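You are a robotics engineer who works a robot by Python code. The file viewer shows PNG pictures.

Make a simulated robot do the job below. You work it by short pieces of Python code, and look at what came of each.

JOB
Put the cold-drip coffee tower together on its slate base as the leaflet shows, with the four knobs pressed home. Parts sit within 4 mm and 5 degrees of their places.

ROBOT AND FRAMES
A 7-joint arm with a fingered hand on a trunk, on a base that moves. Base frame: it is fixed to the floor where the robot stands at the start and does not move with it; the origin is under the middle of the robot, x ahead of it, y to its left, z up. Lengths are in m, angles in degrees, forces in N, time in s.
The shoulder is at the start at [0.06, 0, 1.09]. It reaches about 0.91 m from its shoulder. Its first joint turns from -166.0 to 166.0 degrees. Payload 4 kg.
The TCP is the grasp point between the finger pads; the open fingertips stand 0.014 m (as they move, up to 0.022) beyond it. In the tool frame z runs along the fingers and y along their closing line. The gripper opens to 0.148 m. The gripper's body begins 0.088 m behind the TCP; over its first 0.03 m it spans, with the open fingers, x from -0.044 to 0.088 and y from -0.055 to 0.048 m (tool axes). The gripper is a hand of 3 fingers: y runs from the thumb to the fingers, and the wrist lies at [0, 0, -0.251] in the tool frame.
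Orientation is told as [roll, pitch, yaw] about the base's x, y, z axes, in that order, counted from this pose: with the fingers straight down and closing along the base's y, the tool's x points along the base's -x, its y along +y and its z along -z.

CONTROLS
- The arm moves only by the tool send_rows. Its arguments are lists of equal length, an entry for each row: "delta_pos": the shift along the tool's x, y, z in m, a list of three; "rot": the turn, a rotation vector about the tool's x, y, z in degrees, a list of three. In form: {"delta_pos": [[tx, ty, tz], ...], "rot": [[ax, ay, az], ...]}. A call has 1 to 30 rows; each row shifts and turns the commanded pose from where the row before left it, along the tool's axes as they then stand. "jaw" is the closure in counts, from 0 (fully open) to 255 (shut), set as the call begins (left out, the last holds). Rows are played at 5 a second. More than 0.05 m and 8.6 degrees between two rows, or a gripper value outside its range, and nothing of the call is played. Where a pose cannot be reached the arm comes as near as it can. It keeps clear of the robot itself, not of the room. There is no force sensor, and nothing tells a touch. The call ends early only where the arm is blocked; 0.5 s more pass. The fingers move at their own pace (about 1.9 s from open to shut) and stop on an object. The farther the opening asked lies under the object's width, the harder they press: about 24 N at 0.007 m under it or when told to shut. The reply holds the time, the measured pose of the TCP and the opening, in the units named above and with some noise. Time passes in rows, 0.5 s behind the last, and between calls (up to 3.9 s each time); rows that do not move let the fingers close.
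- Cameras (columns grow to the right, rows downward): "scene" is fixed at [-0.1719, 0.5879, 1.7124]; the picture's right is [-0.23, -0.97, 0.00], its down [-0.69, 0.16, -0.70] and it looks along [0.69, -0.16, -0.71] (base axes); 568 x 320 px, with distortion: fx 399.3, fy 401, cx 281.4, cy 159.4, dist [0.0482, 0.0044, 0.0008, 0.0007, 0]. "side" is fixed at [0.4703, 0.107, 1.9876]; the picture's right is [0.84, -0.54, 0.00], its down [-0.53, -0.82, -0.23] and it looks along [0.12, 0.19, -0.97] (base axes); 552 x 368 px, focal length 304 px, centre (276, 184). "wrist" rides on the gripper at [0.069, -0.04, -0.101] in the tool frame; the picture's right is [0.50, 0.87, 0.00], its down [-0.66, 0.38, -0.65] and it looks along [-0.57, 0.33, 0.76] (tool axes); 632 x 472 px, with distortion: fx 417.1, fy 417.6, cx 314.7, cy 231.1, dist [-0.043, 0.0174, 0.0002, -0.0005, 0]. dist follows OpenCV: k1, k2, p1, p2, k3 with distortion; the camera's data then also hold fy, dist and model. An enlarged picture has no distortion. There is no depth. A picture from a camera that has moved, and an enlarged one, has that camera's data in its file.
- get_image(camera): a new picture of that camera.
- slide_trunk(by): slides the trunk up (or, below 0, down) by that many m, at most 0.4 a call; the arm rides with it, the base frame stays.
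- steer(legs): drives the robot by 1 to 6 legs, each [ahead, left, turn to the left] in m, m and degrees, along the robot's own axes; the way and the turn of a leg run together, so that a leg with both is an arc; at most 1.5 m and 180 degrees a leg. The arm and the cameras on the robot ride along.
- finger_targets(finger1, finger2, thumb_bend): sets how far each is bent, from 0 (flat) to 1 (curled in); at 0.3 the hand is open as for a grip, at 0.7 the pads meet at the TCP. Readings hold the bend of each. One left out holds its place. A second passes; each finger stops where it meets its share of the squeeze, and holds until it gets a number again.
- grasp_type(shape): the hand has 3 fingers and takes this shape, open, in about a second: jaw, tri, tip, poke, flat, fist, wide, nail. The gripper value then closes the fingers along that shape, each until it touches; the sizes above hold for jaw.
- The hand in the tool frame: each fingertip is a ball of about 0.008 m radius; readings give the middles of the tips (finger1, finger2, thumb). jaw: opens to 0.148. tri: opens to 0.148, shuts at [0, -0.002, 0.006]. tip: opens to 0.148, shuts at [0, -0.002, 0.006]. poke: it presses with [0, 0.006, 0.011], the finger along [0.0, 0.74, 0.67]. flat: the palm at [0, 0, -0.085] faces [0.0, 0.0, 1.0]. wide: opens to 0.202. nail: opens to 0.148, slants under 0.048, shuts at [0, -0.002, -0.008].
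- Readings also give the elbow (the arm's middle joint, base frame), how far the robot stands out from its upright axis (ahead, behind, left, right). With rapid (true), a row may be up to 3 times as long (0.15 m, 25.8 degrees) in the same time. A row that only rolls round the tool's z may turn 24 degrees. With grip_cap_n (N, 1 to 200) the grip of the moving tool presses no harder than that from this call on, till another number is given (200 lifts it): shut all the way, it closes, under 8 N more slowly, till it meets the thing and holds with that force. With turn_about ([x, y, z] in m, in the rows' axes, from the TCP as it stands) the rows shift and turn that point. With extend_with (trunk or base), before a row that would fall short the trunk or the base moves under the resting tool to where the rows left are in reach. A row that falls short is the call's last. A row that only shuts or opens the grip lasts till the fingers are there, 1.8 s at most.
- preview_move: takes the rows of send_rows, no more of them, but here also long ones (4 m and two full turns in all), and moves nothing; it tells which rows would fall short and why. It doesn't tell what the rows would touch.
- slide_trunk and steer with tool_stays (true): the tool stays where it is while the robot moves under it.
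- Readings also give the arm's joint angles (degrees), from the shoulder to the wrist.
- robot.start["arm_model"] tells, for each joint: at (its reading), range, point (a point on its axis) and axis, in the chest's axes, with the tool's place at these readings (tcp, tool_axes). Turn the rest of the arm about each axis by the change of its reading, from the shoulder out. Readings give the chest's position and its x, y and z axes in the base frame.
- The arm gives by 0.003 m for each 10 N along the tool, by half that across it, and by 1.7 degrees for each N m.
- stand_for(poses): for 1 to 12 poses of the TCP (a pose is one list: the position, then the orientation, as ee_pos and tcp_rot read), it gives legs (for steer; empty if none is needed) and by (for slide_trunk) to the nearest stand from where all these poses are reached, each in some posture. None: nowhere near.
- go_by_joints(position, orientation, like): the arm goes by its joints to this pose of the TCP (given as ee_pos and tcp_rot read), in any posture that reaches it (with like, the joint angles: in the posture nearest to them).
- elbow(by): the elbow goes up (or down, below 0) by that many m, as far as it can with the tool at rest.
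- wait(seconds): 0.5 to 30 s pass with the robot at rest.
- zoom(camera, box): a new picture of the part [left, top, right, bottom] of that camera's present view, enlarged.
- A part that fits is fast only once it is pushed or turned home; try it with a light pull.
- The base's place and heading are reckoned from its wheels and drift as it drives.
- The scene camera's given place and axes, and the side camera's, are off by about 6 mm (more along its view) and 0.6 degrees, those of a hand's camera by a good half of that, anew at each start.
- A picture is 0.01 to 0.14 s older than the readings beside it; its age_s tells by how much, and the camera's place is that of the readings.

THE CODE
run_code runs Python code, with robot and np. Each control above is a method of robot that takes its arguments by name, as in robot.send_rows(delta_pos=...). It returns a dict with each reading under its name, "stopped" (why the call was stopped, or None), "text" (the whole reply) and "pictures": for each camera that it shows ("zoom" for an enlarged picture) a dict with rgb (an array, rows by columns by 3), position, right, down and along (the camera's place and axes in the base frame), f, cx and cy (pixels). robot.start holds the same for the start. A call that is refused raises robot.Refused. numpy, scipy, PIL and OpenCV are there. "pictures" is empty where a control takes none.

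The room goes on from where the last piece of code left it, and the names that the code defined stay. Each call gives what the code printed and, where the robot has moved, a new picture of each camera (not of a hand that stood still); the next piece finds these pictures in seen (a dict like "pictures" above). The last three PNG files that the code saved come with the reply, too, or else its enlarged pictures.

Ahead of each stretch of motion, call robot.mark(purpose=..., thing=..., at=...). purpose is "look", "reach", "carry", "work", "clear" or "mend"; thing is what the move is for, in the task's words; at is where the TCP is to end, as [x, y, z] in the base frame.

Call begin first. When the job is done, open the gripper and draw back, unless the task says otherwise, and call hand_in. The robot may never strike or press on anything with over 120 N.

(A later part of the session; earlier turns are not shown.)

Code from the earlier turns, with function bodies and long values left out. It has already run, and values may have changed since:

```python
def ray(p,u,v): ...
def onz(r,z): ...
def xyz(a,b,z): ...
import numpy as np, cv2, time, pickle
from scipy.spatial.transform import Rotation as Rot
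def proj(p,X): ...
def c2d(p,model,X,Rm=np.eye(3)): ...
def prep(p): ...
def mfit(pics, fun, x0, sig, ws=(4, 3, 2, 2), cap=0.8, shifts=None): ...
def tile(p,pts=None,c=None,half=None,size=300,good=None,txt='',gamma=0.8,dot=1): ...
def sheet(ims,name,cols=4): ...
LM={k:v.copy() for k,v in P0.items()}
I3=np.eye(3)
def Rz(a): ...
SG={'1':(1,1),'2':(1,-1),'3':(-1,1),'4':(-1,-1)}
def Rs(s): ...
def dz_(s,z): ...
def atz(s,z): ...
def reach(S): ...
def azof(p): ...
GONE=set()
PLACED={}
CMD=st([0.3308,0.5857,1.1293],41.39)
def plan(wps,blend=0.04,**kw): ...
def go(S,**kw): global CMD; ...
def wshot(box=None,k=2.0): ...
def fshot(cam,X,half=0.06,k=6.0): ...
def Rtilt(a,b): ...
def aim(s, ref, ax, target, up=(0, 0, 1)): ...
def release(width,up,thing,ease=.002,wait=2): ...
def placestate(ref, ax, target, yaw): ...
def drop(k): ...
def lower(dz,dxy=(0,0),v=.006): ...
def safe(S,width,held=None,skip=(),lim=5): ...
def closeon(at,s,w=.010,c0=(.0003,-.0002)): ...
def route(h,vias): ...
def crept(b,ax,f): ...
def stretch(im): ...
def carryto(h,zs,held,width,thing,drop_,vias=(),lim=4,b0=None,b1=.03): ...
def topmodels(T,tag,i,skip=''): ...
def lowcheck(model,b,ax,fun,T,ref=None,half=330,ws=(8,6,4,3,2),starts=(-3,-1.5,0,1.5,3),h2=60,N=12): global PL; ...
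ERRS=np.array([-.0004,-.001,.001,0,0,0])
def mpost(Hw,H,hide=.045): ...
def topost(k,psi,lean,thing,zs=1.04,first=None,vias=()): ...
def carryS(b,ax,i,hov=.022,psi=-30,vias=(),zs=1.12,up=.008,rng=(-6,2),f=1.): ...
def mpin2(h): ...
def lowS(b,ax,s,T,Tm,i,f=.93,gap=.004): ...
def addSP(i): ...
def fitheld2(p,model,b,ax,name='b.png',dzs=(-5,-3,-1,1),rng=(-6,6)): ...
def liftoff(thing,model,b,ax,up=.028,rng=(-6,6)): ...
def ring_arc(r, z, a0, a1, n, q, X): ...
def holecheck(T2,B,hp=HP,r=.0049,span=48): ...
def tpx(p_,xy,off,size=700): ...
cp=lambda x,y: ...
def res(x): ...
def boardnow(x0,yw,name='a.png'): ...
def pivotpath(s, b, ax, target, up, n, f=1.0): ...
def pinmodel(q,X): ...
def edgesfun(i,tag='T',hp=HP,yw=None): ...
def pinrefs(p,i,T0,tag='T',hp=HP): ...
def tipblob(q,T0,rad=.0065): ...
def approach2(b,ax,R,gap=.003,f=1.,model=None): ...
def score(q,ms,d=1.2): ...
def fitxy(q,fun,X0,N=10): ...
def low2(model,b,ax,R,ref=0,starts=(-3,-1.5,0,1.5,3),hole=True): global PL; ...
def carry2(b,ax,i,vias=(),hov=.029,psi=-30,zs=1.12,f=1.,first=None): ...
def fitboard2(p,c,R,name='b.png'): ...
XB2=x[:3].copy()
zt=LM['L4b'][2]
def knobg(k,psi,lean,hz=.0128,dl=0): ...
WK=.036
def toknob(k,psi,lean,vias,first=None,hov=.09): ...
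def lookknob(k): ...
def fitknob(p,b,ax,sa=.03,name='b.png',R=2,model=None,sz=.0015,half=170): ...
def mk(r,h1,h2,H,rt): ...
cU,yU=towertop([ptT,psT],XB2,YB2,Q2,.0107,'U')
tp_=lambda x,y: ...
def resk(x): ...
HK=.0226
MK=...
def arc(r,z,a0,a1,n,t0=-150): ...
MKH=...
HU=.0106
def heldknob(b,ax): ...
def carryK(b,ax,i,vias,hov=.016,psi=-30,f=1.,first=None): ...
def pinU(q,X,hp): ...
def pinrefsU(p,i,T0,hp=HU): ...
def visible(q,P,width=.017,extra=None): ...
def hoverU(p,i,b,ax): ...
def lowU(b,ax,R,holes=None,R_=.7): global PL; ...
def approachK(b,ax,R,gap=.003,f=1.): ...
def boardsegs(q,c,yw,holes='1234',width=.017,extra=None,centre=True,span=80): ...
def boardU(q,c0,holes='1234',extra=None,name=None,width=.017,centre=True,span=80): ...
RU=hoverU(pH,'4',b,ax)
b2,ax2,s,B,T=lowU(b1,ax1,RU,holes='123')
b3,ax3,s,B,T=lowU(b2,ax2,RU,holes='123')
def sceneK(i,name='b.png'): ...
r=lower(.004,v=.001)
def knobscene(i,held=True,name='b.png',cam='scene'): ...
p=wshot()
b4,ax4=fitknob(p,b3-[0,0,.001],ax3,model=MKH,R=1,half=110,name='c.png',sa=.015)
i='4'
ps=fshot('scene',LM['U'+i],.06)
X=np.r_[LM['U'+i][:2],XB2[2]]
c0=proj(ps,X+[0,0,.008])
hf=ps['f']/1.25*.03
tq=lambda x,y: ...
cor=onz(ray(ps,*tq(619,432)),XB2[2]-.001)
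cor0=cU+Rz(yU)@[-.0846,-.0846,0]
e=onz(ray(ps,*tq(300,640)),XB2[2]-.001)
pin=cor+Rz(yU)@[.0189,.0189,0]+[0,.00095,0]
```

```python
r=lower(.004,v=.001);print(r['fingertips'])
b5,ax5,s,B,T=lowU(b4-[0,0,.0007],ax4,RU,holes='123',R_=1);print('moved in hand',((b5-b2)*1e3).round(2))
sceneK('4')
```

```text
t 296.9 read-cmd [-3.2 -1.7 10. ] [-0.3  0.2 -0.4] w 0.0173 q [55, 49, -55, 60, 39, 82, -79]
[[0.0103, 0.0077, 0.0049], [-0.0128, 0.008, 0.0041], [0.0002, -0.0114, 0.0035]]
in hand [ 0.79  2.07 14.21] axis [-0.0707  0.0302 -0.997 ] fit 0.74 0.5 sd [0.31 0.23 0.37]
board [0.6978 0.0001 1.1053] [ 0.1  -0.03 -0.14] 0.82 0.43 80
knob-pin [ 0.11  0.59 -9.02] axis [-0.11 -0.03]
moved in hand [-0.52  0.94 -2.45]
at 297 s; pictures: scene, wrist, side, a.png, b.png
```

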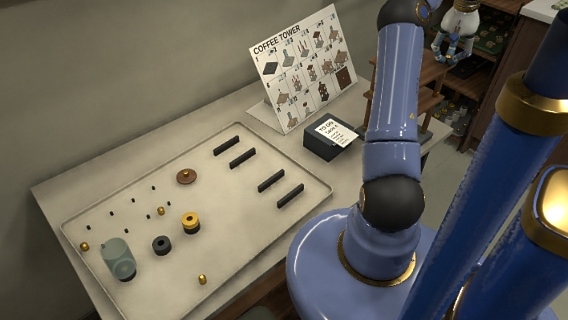

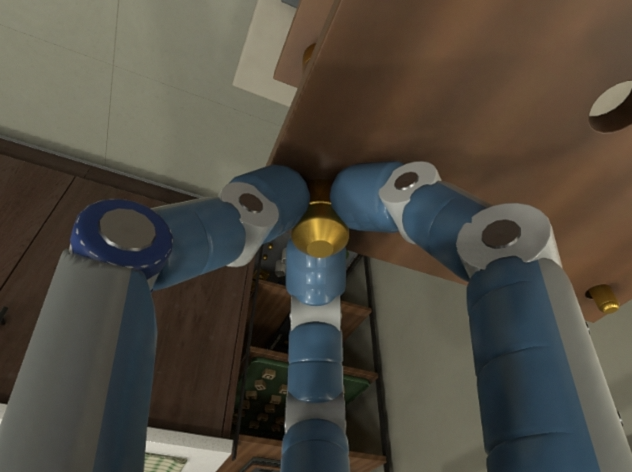

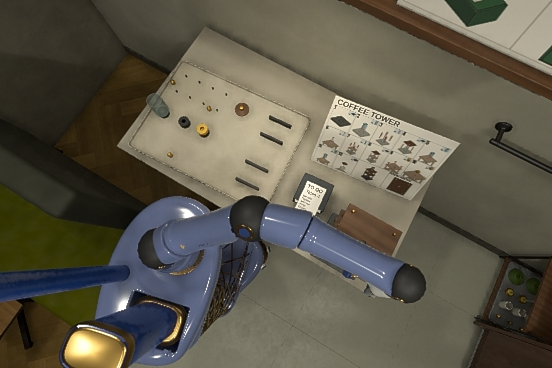

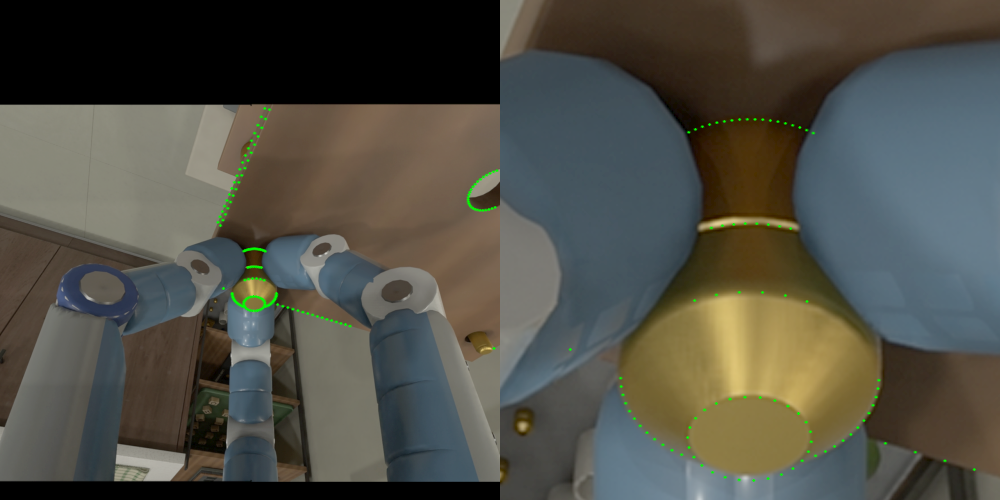

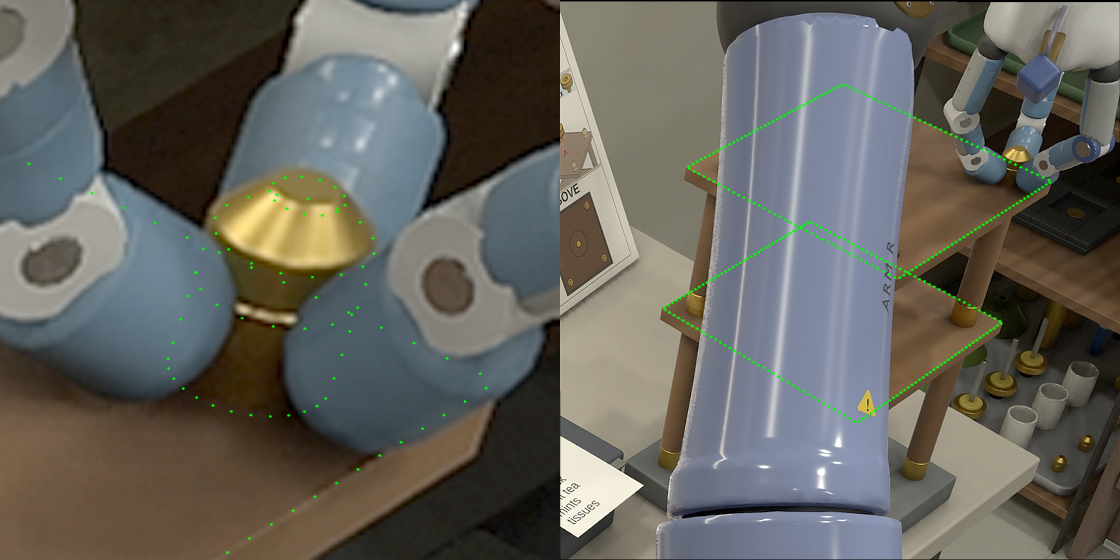

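```python
def knobscene(i,held=True,name='b.png',cam='scene'):
    ps=fshot(cam,LM['U'+i],.06);prep(ps);X=np.r_[LM['U'+i][:2],XB2[2]];R=Rz(yU);w=.0846;sg=np.array(SG[i],float);cam_=R.T@(ps['position']-cU);m=[]
    for a,b_,n in(((sg[0]*w,sg[1]*(w-.002)),(sg[0]*w,sg[1]*(w-.07)),(sg[0],0)),((sg[0]*(w-.002),sg[1]*w),(sg[0]*(w-.07),sg[1]*w),(0,sg[1]))):
        if cam_[:2]@n>w:
            m.append(('line',(*(np.array(a)*.7+np.array(b_)*.3),0),(*b_,0),30));m.append(('line',(*a,-.0103),(*b_,-.0103),30))
        elif not held: m.append(('line',(*a,0),(*b_,0),30))
    m.append(('line',(sg[0]*w,sg[1]*w,-.004),(sg[0]*w,sg[1]*w,-.009),14))
    rt=np.array(ps['right']);fb=lambda x:[(m,cU+rt*x[0]+[0,0,x[1]],R)];best=None
    for u in(-.001,0,.001):
        for v in(-.001,0,.001):
            y,sd,fr,rms=mfit([ps],fb,[u,v],[.002,.002],(3,2,1.5));sc=score(ps,fb(y))
            if best is None or sc>best[0]:best=(sc,y,fr)
    _,y,fr=best;X1=X+rt*y[0]+[0,0,y[1]]
    mk=[('ring',.00405,HK,'all',20),('ring',.0087,.0175,'all',30)]+ring_arc(.0088,.0112,-25,25,8,ps,X1)+([] if held else [('ring',.0088,0,'front',20),('side',.0088,.001,.016,10)]);best=None
    for z0 in(0,.001,.002,.003):
        f=lambda x:[(mk,X1+rt*x[0]+[0,0,x[1]],I3)];x,sd,fr2,rms2=mfit([ps],f,[0,z0],[.001,.003],(3,2,1.5));sc=score(ps,f(x))
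        if best is None or sc>best[0]:best=(sc,x,fr2)
    x=best[1];print('board sideways, up',(y*1e3).round(2),round(fr,2),'knob sideways, gap',(x*1e3).round(2),round(best[2],2))
    a=np.r_[c2d(ps,*fb(y)[0])[0],c2d(ps,*f(x)[0])[0],c2d(ps,[('ring',.0088,0,'front',16)],X1+rt*x[0],I3)[0]]
    sheet([tile(ps,a,c=proj(ps,X+[0,0,.003]),half=ps['f']/1.25*.036,size=760,gamma=.45)],name)
knobscene('4')
```

```text
board sideways, up [0.48 0.81] 0.82 knob sideways, gap [-0.88  0.48] 0.66
at 297 s; pictures: b.png
```

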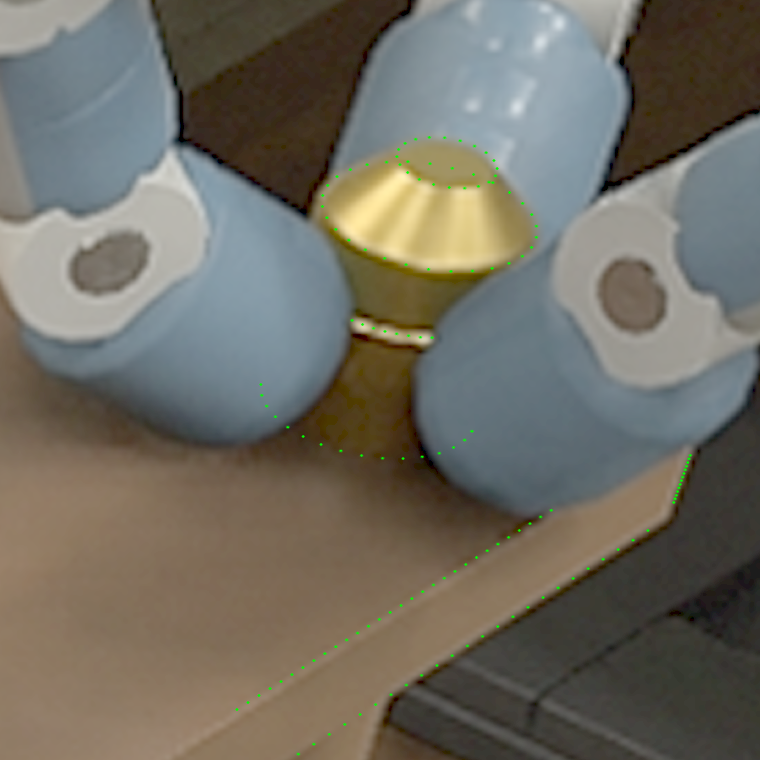

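```python
robot.mark(purpose='work',thing='knob',at=dz_(CMD,.013)[:3].tolist())
r=go(plan([dz_(CMD,.013)],v=.003,acc=.002));print(r['fingertips'])
b6,ax6,s,B,T=lowU(b5+[0,0,.001],ax5,RU,holes='123',R_=1);print('moved in hand',((b6-b2)*1e3).round(2))
knobscene('4');sceneK('4','c.png')
```

```text
t 298.4 read-cmd [-1.2 -4.5 -0.2] [-0.2 -0.1 -0.1] w 0.0163 q [56, 49, -54, 58, 39, 84, -79]
[[0.0128, 0.0067, 0.0033], [-0.0121, 0.0079, 0.0042], [-0.0007, -0.0116, 0.0045]]
in hand [ 1.43  1.55 15.99] axis [-0.0812  0.0366 -0.996 ] fit 0.79 0.53 sd [0.25 0.21 0.35]
board [ 0.6978 -0.0002  1.1049] [-0.02 -0.05  0.28] 0.81 0.41 77
knob-pin [-0.04  0.38 -8.33] axis [ 0.75 -0.71]
moved in hand [ 0.12  0.42 -0.67]
board sideways, up [0.15 2.6 ] 0.96 knob sideways, gap [-0.59  0.91] 0.62
at 299 s; pictures: scene, wrist, side, a.png, b.png, c.png
```

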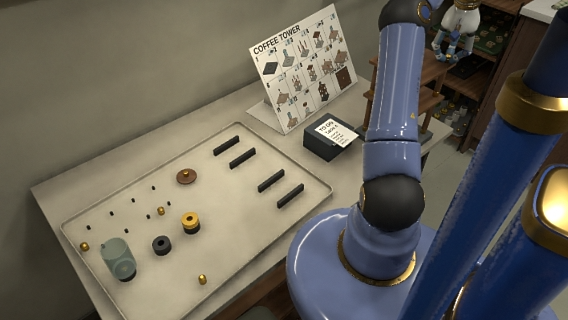

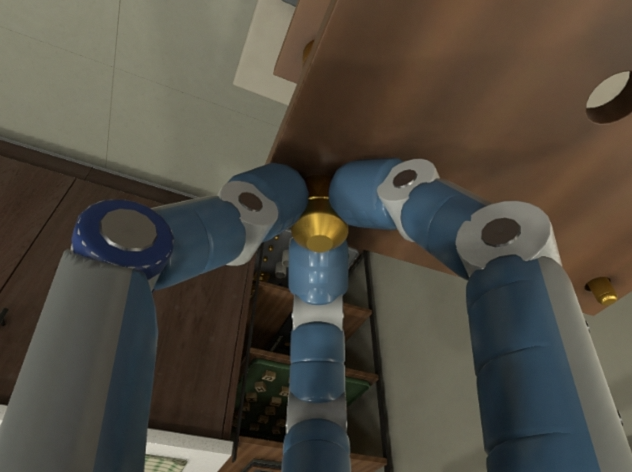

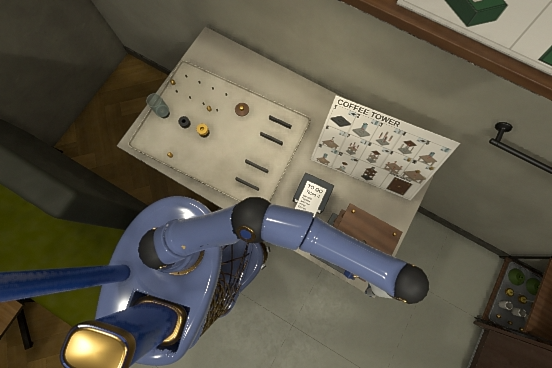

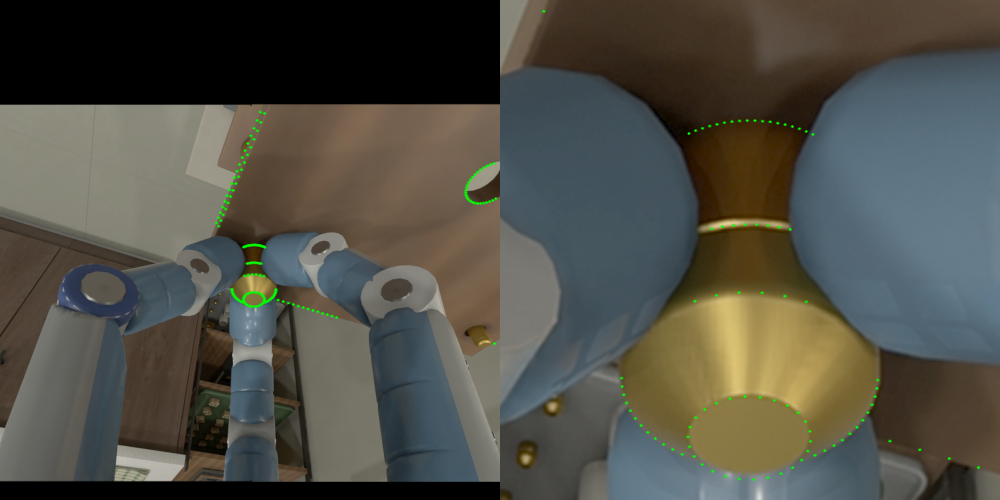

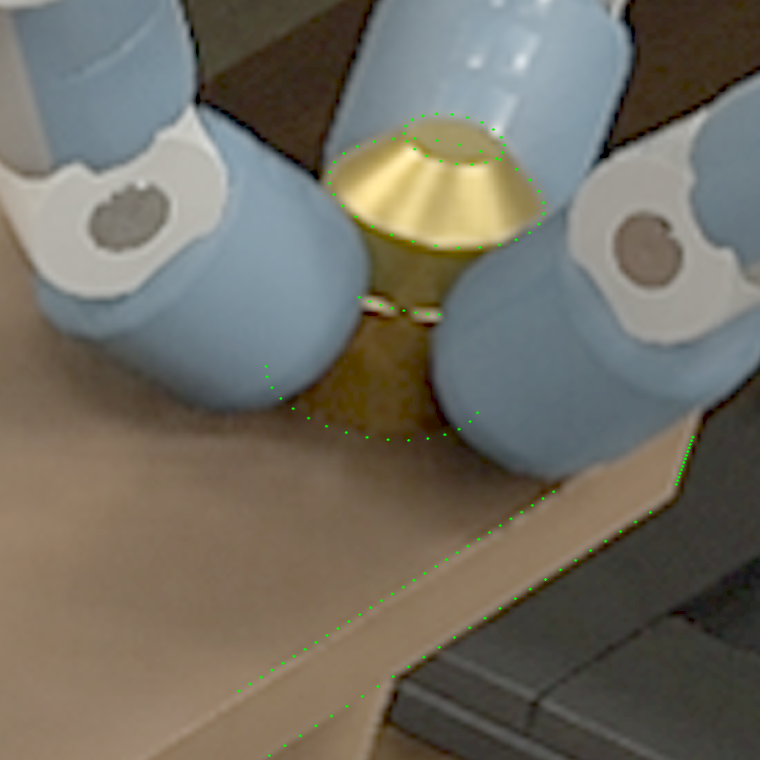

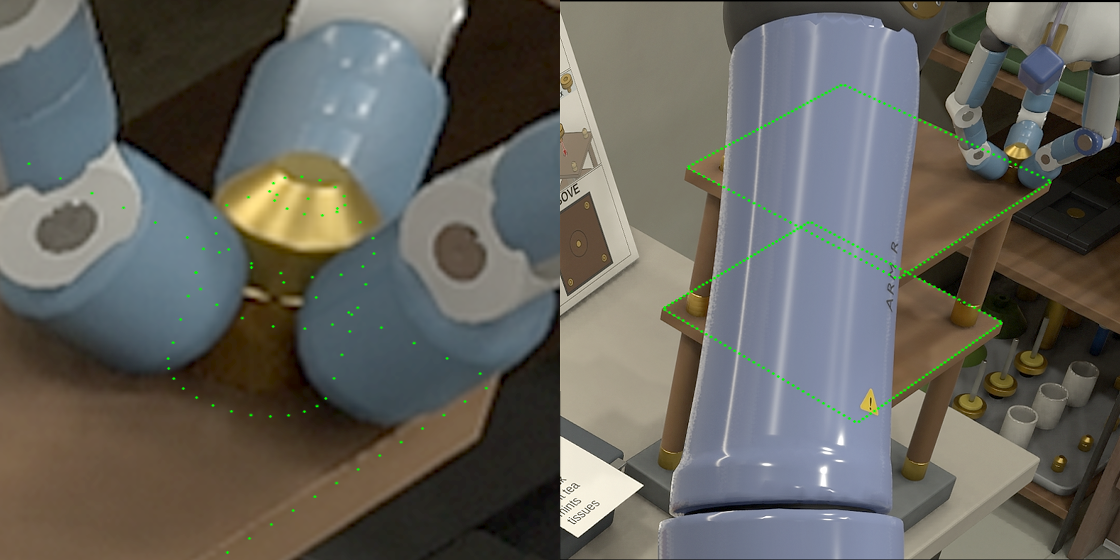

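```python
r=lower(.0018,v=.002)
PLACED['K4']=[('c',LM['U4'].copy(),.009,1.105,1.129)]
r=release(WK,.04,'knob',ease=0)
b,ax,at,s=toknob('k2',-30,0,[xyz(.53,-.12,1.16)])
```

```text
t 299.0 read-cmd [-1.  -2.4  0.6] [-0.2 -0.1 -0.1] w 0.0165 q [56, 49, -54, 58, 39, 83, -79]
t 301.4 read-cmd [-0.8 -2.5  0.7] [-0.2 -0.1 -0.1] w 0.0373 q [58, 48, -54, 51, 38, 90, -76]
rows 26 reach 0.625 clear [(7.4, 'k2'), (19.2, 'K4'), (29.0, 'SP3')]
t 307.1 read-cmd [ 0.6 -0.1  3.2] [-0.2  0.   0.1] w 0.0374 q [-35, 40, -3, 120, 6, 19, -66]
in hand [ 1.21  0.57 20.  ] axis [-0.0019  0.0013 -1.    ] fit 0.81 0.5 sd [0.2  0.12 0.32]
at tips [1.1765 0.5856 5.    ] map [0.6858 0.6878 5.    ] bottom 20.23561695442402 19.99570370272248
at 307 s; pictures: scene, wrist, side, a.png
```

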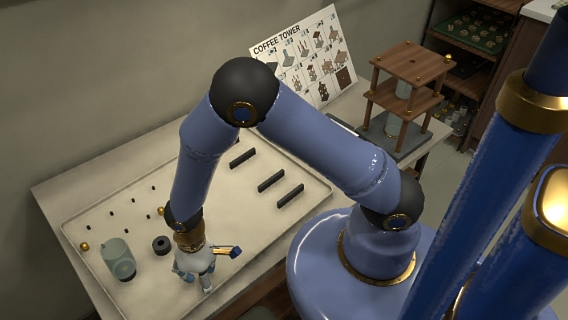

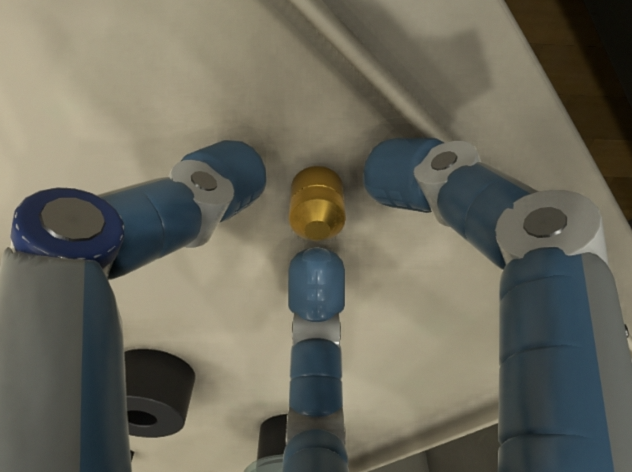

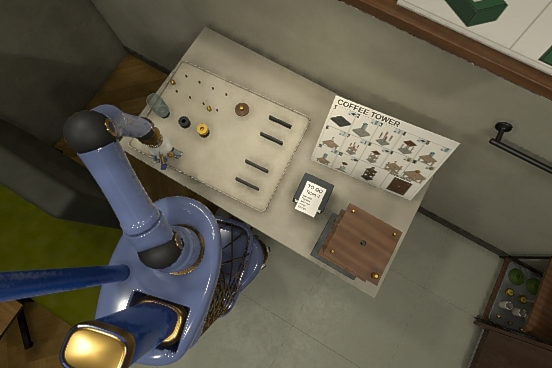

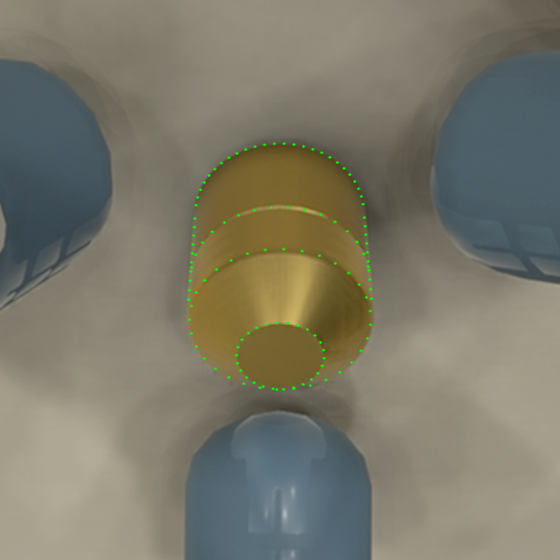

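```python
def topcheck(knobs,name='a.png'):
    global cU,yU
    ptT=fshot('side',XB2,.125);psT=fshot('scene',XB2,.14);prep(ptT);prep(psT);pics=[ptT,psT]
    w=.0846;k=[(w,w,0),(-w,w,0),(-w,-w,0),(w,-w,0)];m=[('line',k[j],k[(j+1)%4],40) for j in range(4)]+([('hole',0,0,0,.0079,30)] if 'valve' not in GONE else [])
    x,sd,fr,rms=mfit(pics,lambda x:[(m,x[:3],Rot.from_rotvec(x[3:]).as_matrix()@Rz(yU))],[*cU,0,0,0],[.001,.001,.001,.003,.003,.005],(4,3,2,1.5));print('board',x[:3],np.degrees(x[3:]).round(2),round(fr,2),round(rms,2))
    R=Rot.from_rotvec(x[3:]).as_matrix()@Rz(yU);ims=[]
    for i in '1234':
        H=x[:3]+R@(np.r_[SG[i],0]*.0657)
        if i in knobs:
            best=None
            for z0 in(0,.001,.002):
                f=lambda y:[(MK,y[:3],Rtilt(*y[3:]))];y,sd,fr,rms=mfit(pics,f,[*LM['U'+i][:2],H[2]+z0,0,0],[.001,.001,.002,.02,.02],(3,2,1.5,1.5));sc=sum(score(q_,f(y)) for q_ in pics)
                if best is None or sc>best[0]:best=(sc,y,fr)
            y=best[1];print('knob',i,'from hole',((y[:3]-H)*1e3).round(2),'tilt',np.degrees(y[3:]).round(1),round(best[2],2))
            ims+=[tile(q_,c2d(q_,*f(y)[0])[0][::2],c=proj(q_,H+[0,0,.011]),half=45,size=330,gamma=.6) for q_ in pics]
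        else:
            y,sd,fr,rms=mfit(pics,lambda y:[(mpin2(.0107),y,I3)],LM['U'+i],[.001,.001,.0005],(2,1.5,1.5));print('pin',i,'from hole',((y-H)*1e3).round(2),'moved',((y-LM['U'+i])*1e3).round(2))
    sheet(ims[::2]+ims[1::2],name,max(len(knobs),2));return x
xT=topcheck('4')
# the same fit on a knob that stands on the tray, for comparison
for k in('k3',):
    pics=[fshot(c_,LM[k],.05) for c_ in('side','scene')];[prep(q_) for q_ in pics]
    y,sd,fr,rms=mfit(pics,lambda y:[(MK,y[:3],I3)],LM[k]-[0,0,HK],[.001,.001,.002],(3,2,1.5,1.5));print(k,y,zt,fr)
```

```text
board [0.6982 0.0008 1.1049] [-0.16 -0.29 -0.12] 0.87 0.36
pin 1 from hole [-1.    1.65 10.59] moved [-0.02  0.1   0.  ]
pin 2 from hole [-0.72  1.49 10.21] moved [-0.17  0.03  0.03]
pin 3 from hole [-0.51  0.77 11.06] moved [-0.25 -0.13 -0.01]
knob 4 from hole [0.18 0.63 0.99] tilt [ 0.3 -0.1] 0.75
k3 [0.555  0.7556 0.8236] 0.8236565416555081 0.7375
at 307 s; pictures: a.png
```

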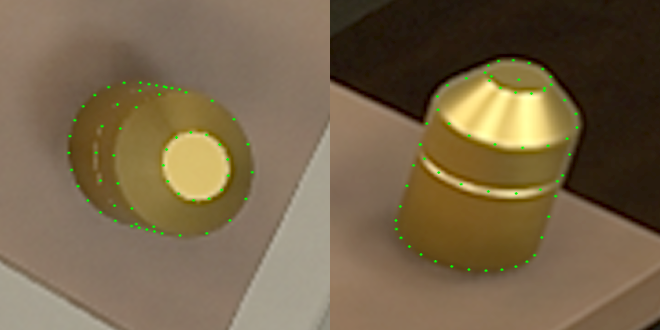

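```python
def pickknob(b,ax,at,s,k):
    closeon(at,s,w=.010)
    robot.mark(purpose='carry',thing='knob',at=dz_(CMD,.02)[:3].tolist())
    r=go(plan([dz_(CMD,.02)],v=.012,acc=.005));print(r['fingertips'])
    p=wshot();b,ax=fitknob(p,b-np.r_[at[:2],0]+[.0008,.0003,-.0018],ax,model=MKH,half=120);drop(k);return b,ax
def carryK(b,ax,i,vias,hov=.016,psi=-30,f=1.,first=None):
    bp,ap=crept(b,ax,f);tp=LM['U'+i]+[.0005,0,0];h=placestate(bp,ap,tp+[0,0,hov],azof(tp)+psi)-ERRS
    wp=[first]+route(h,vias)+[h];S=plan(wp,[min(.12,first[2]-CMD[2]-.002)]+[.1]*len(vias))
    safe(S[1:],.017,heldknob(b,ax),lim=10)
    robot.mark(purpose='carry',thing='knob',at=dz_(h,-hov-HU)[:3].tolist());go(S)
    p=wshot();b,ax=fitknob(p,bp,ap,model=MKH,R=1,half=120);return b,ax,hoverU(p,i,b,ax)
b,ax=pickknob(b,ax,at,s,'k2')
```

```text
t 308.1 read-cmd [ 1.3 -0.7  2.9] [-0.2  0.   0.1] w 0.0168 q [-35, 40, -3, 120, 6, 19, -66]
[[0.0126, 0.0066, 0.005], [-0.012, 0.0065, 0.0049], [0.0006, -0.0134, 0.0046]]
t 309.2 read-cmd [ 0.4 -0.8  1.8] [-0.2  0.   0.1] w 0.0167 q [-36, 37, -3, 121, 6, 21, -65]
[[0.0126, 0.0066, 0.005], [-0.0107, 0.0071, 0.0049], [-0.0001, -0.013, 0.0054]]
in hand [ 1.13  0.21 18.4 ] axis [-0.0126 -0.0051 -0.9999] fit 0.82 0.44 sd [0.23 0.2  0.39]
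at 309 s; pictures: scene, wrist, side, b.png
```

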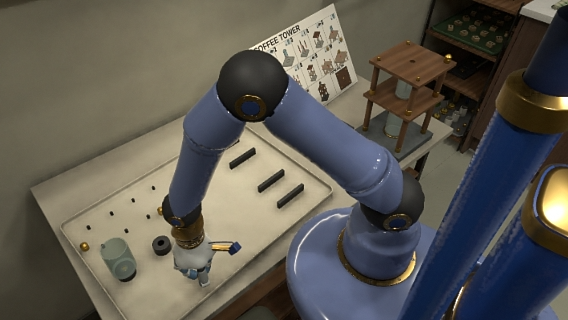

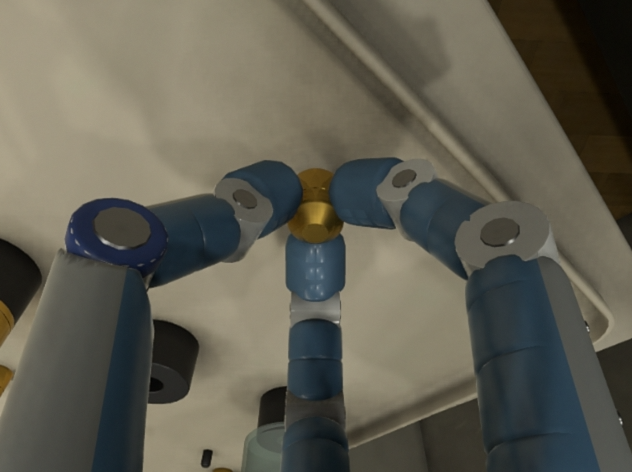

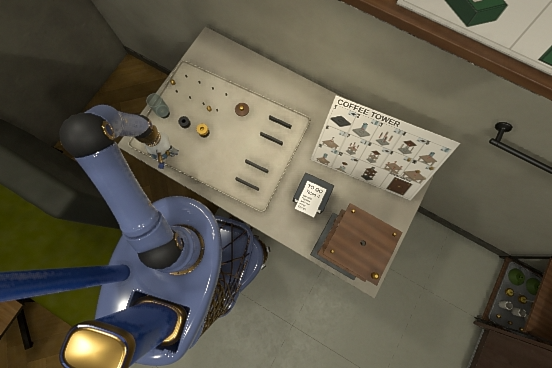

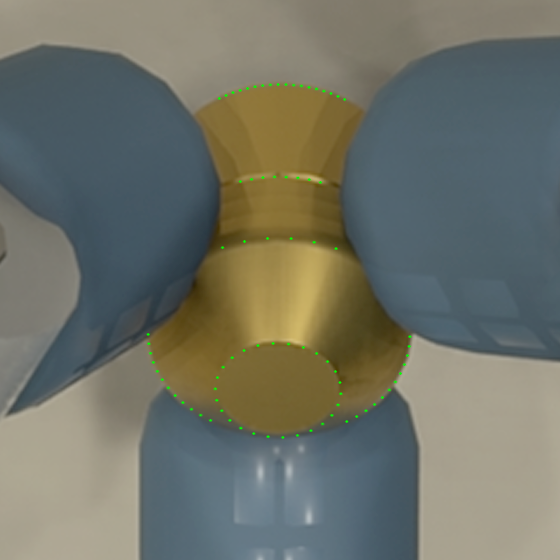

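```python
a=atz(CMD,.97);a[:2]+=[.015,-.005]
b,ax,RU=carryK(b,ax,'3',[xyz(.62,.19,1.11),xyz(.575,-.10,1.162)],first=a)
```

```text
rows 21 reach 0.530 clear [(14.9, 'SP3'), (25.6, 'board2'), (27.2, 'tray')]
t 314.1 read-cmd [-1.4 -1.6  0.6] [ 0.1 -0.   0. ] w 0.0167 q [35, 29, -56, 86, 24, 76, -78]
in hand [ 1.02  0.28 18.69] axis [-0.0072  0.001  -1.    ] fit 0.89 0.49 sd [0.25 0.19 0.4 ]
pin [0.61   0.0306 1.1156] 0.73 0.3 hole-pin [-0.71  0.02  0.  ] 0.75
board [0.6979 0.002  1.1057] [-0.14 -0.15 -0.18] 0.78 0.36 311
pin-hole [ 0.35  0.17 10.6 ] bottom-pin [ 1.7  -0.78 14.96] axis [0.25 0.53]
at 314 s; pictures: scene, wrist, side, b.png, c.png
```

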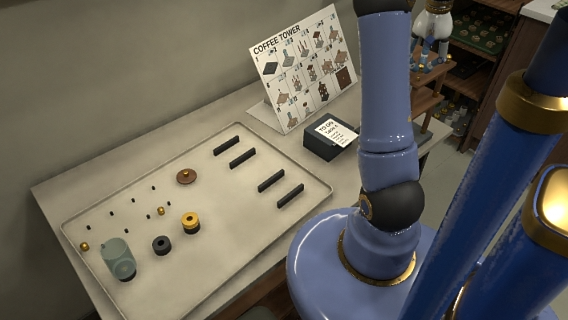

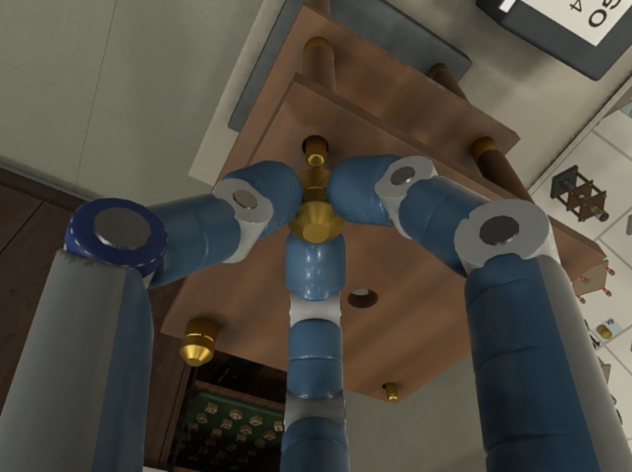

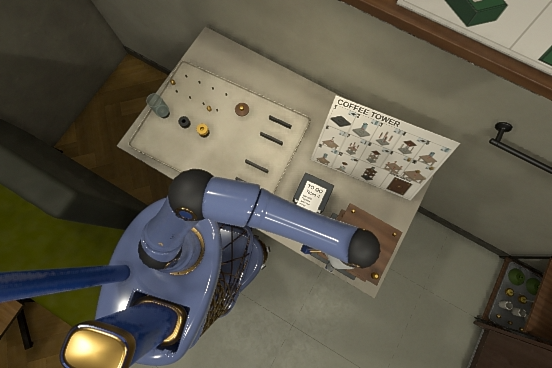

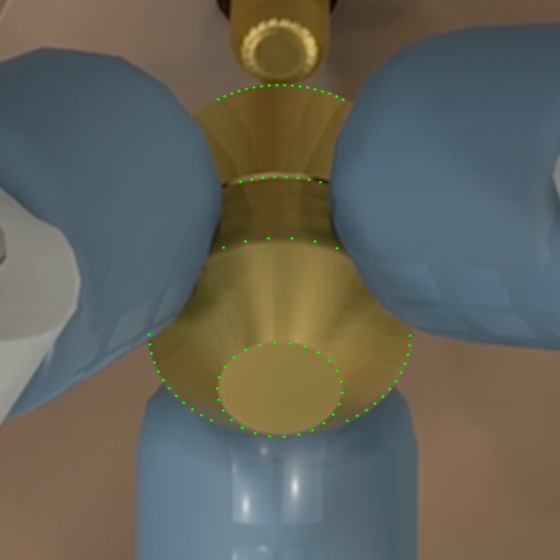

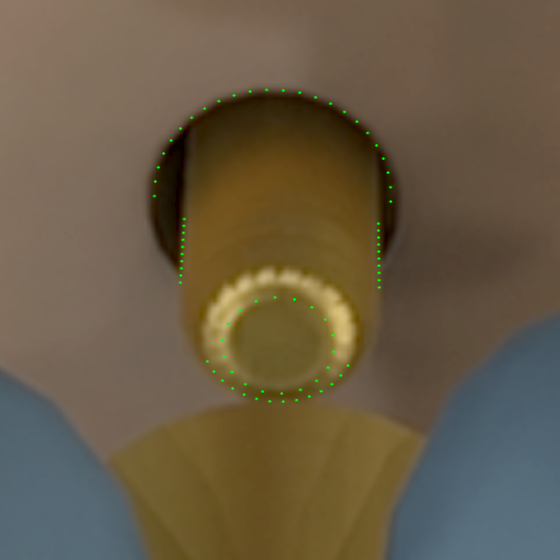

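```python
def approachK(b,ax,R,gap=.0025,f=1.,holes='1234'):
    bp,ap=crept(b,ax,f);s=R['s'];aw=Rs(s)@ap
    if np.degrees(np.hypot(*aw[:2]))<1.6: g=CMD.copy();g[:3]+=R['T']+[0,0,gap]-(s[:3]+Rs(s)@bp)
    else: g=aim(s,bp,ap,R['T']+[0,0,gap])
    S=plan([dz_(g,.006),g],.005,v=.006,acc=.003,w=2.);print('reach',reach(S).max().round(3));assert reach(S).max()<.662;go(S)
    return lowU(bp,ap,R,holes=holes)
b1,ax1,s,B,T=approachK(b,ax,RU,holes='123')
```

```text
reach 0.53
t 315.2 read-cmd [-0.3 -1.1  0.6] [ 0.1 -0.   0. ] w 0.0164 q [34, 29, -57, 88, 25, 74, -79]
in hand [ 1.24  0.16 18.34] axis [-0.0103  0.0061 -0.9999] fit 0.88 0.51 sd [0.23 0.2  0.39]
board [0.6974 0.0017 1.1052] [-0.1  -0.07 -0.19] 0.81 0.33 267
knob-pin [-0.59  0.26  3.44] axis [0.6  0.52]
at 315 s; pictures: scene, wrist, side, a.png
```

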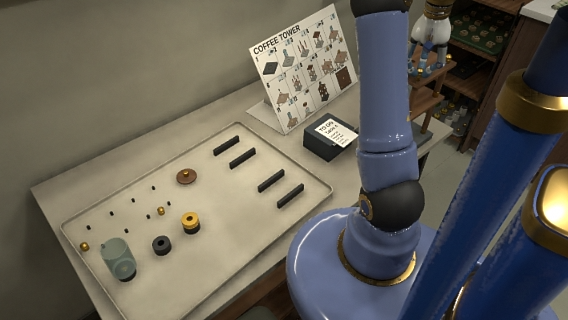

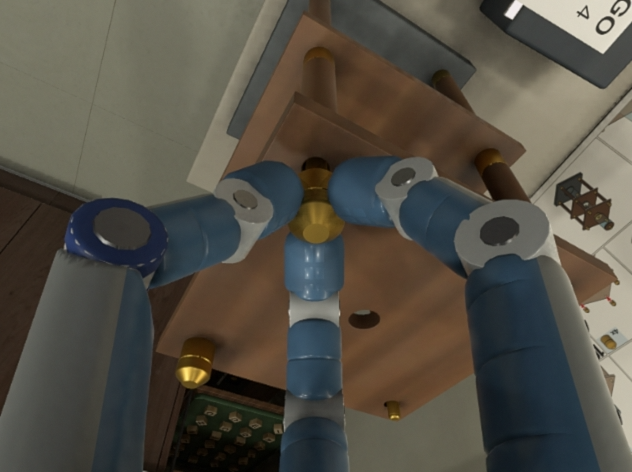

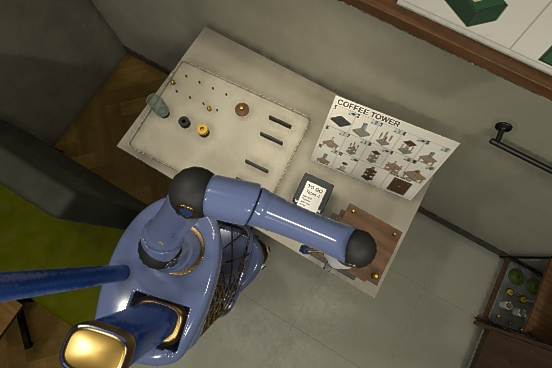

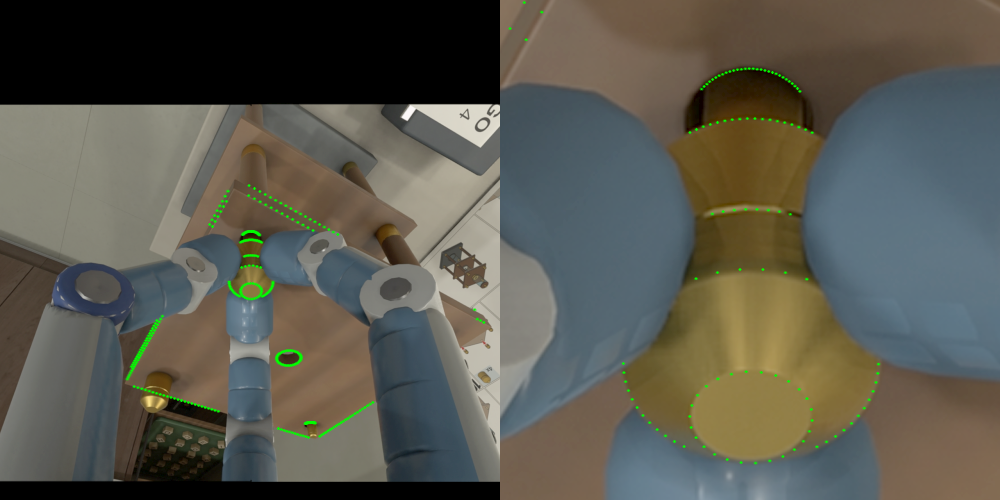

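```python
r=lower(.0085,(.0004,-.0002),v=.003)
b2,ax2,s,B,T=lowU(b1,ax1,RU,holes='12');print('moved in hand',((b2-b1)*1e3).round(2))
```

```text
t 316.0 read-cmd [ 0.3 -3.2  2.7] [ 0.1 -0.   0. ] w 0.0164 q [34, 30, -57, 89, 25, 73, -80]
in hand [ 1.59 -0.05 17.69] axis [ 0.0035  0.0021 -1.    ] fit 0.79 0.39 sd [0.22 0.2  0.38]
board [0.6977 0.0015 1.1053] [-0.04 -0.07 -0.14] 0.9 0.31 239
knob-pin [-0.18 -0.03 -3.88] axis [-0.02  1.14]
moved in hand [ 0.35 -0.21 -0.65]
at 316 s; pictures: scene, wrist, side, a.png
```

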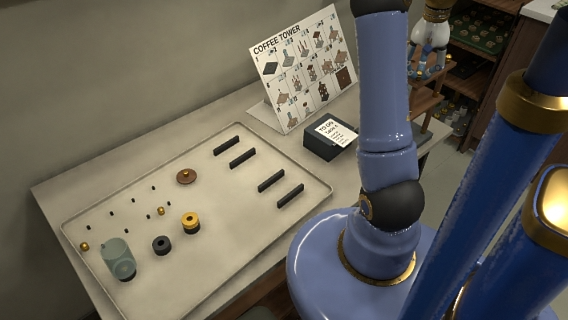

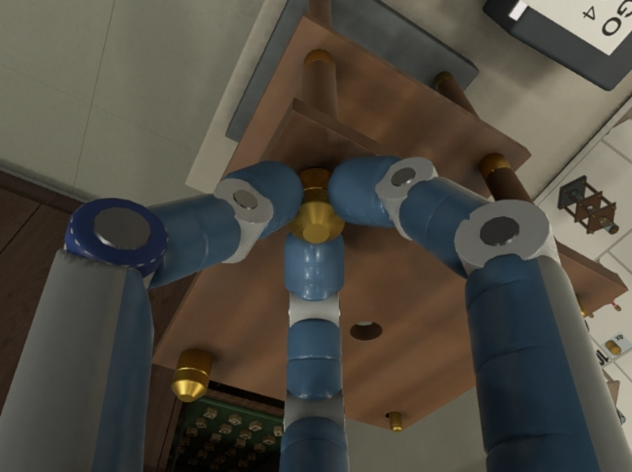

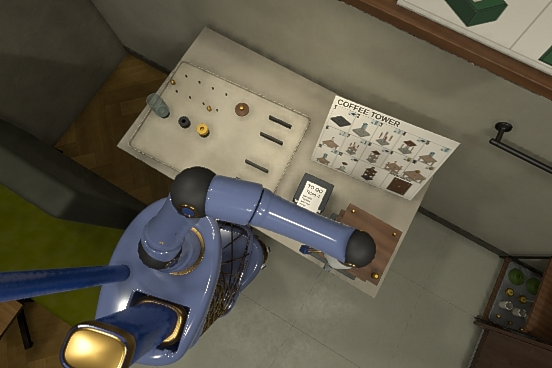

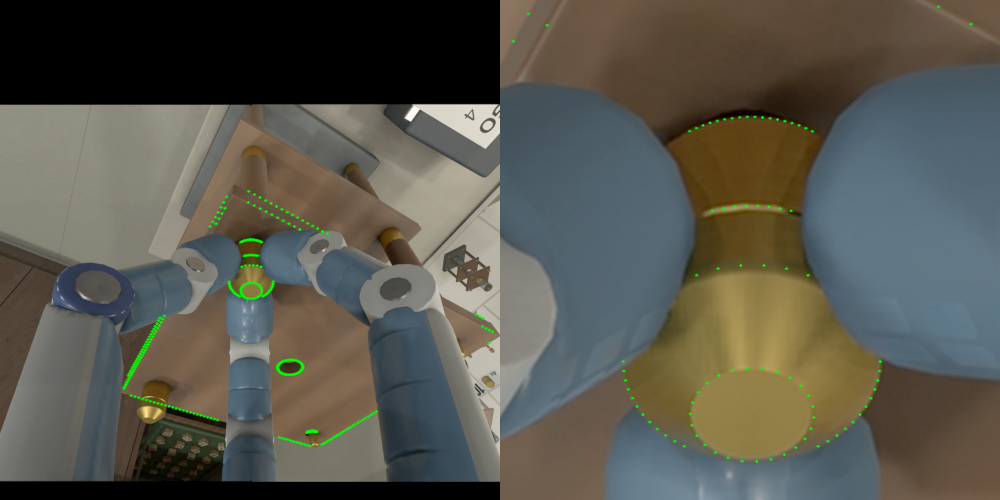

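```python
robot.mark(purpose='work',thing='knob',at=dz_(CMD,-.015)[:3].tolist())
r=lower(.0078,v=.002);print(r['fingertips'])
b3,ax3,s,B,T=lowU(b2,ax2,RU,holes='12');print('moved in hand',((b3-b1)*1e3).round(2))
sceneK('3')
```

```text
t 317.0 read-cmd [-1.1 -2.2  4.2] [ 0.1  0.1 -0.2] w 0.0164 q [34, 30, -56, 90, 25, 72, -80]
[[0.0123, 0.0065, 0.004], [-0.0117, 0.0065, 0.004], [0.0, -0.0129, 0.0029]]
in hand [ 1.32  0.28 17.76] axis [-0.0109 -0.0011 -0.9999] fit 0.83 0.47 sd [0.23 0.19 0.37]
board [0.6974 0.0009 1.1062] [-0.06 -0.08 -0.17] 0.9 0.3 239
knob-pin [-0.13  0.1  -9.02] axis [0.1  0.34]
moved in hand [ 0.08  0.12 -0.58]
at 317 s; pictures: scene, wrist, side, a.png, b.png
```

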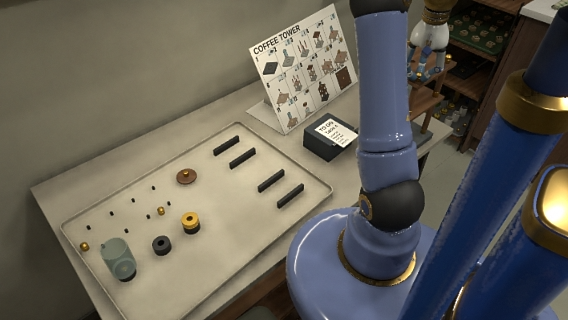

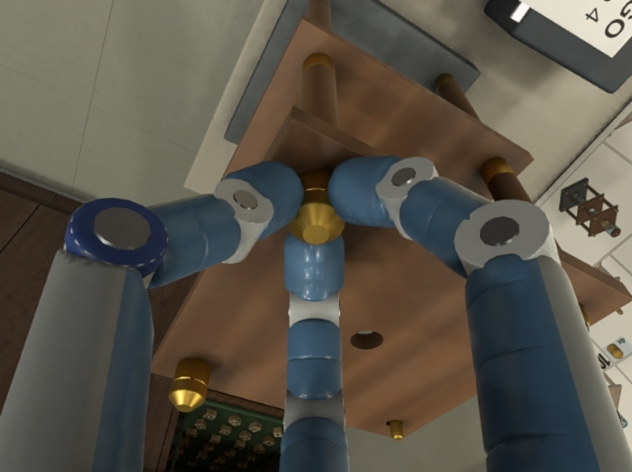

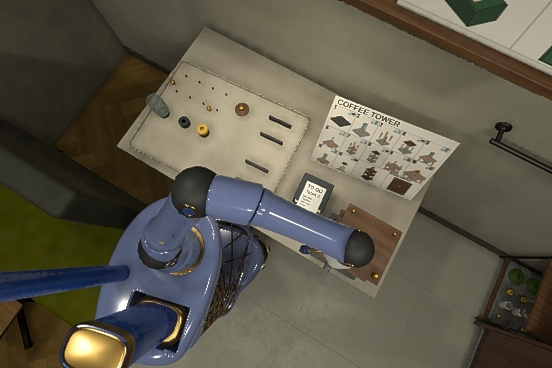

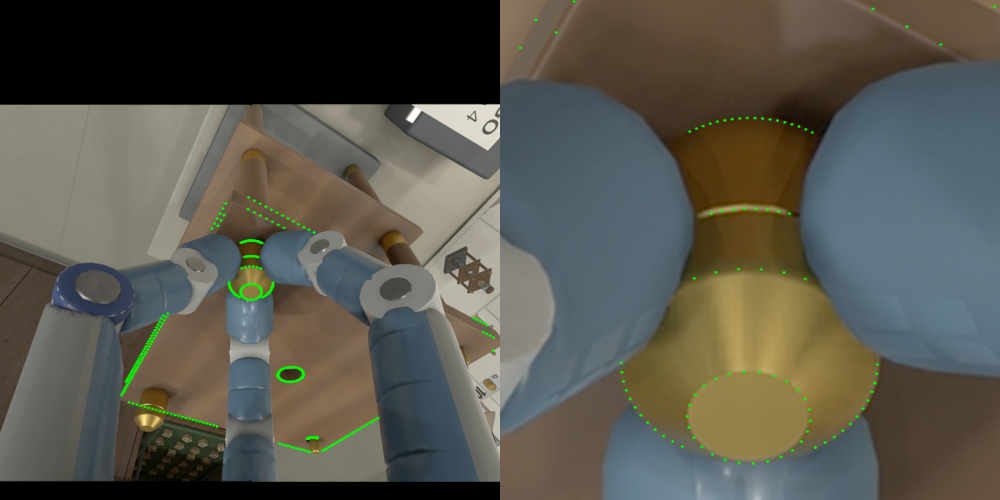

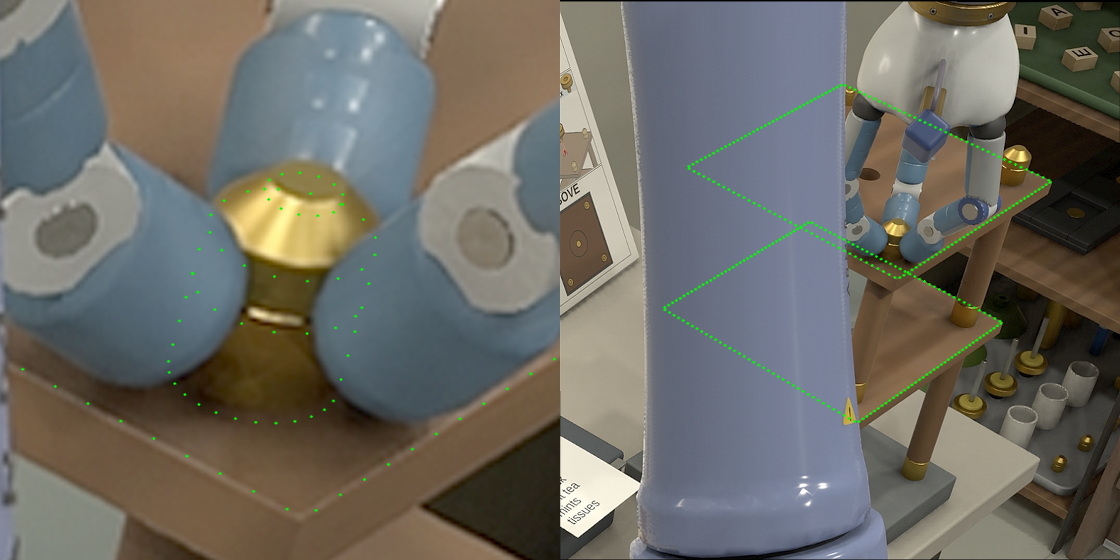

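```python
r=lower(.0075,v=.0015);print(r['fingertips'])
b5,ax5,s,B,T=lowU(b3-[0,0,.0018],ax3,RU,holes='12',R_=1);print('moved in hand',((b5-b1)*1e3).round(2))
knobscene('3')
```

```text
t 318.2 read-cmd [-1.2 -1.8 10.4] [ 0.1  0.2 -0.3] w 0.0179 q [34, 30, -56, 90, 25, 72, -80]
[[0.0124, 0.0071, 0.0035], [-0.0117, 0.0065, 0.004], [0.0, -0.0129, 0.0029]]
in hand [ 1.29  0.45 16.73] axis [-0.0182 -0.002  -0.9998] fit 0.83 0.47 sd [0.23 0.19 0.36]
board [0.6976 0.0027 1.106 ] [-0.01 -0.14 -0.21] 0.9 0.27 229
knob-pin [-0.51  0.05 -9.1 ] axis [0.01 0.01]
moved in hand [ 0.05  0.29 -1.61]
board sideways, up [ 0.1  -0.03] 0.55 knob sideways, gap [0.62 1.14] 0.48
at 318 s; pictures: scene, wrist, side, a.png, b.png
```

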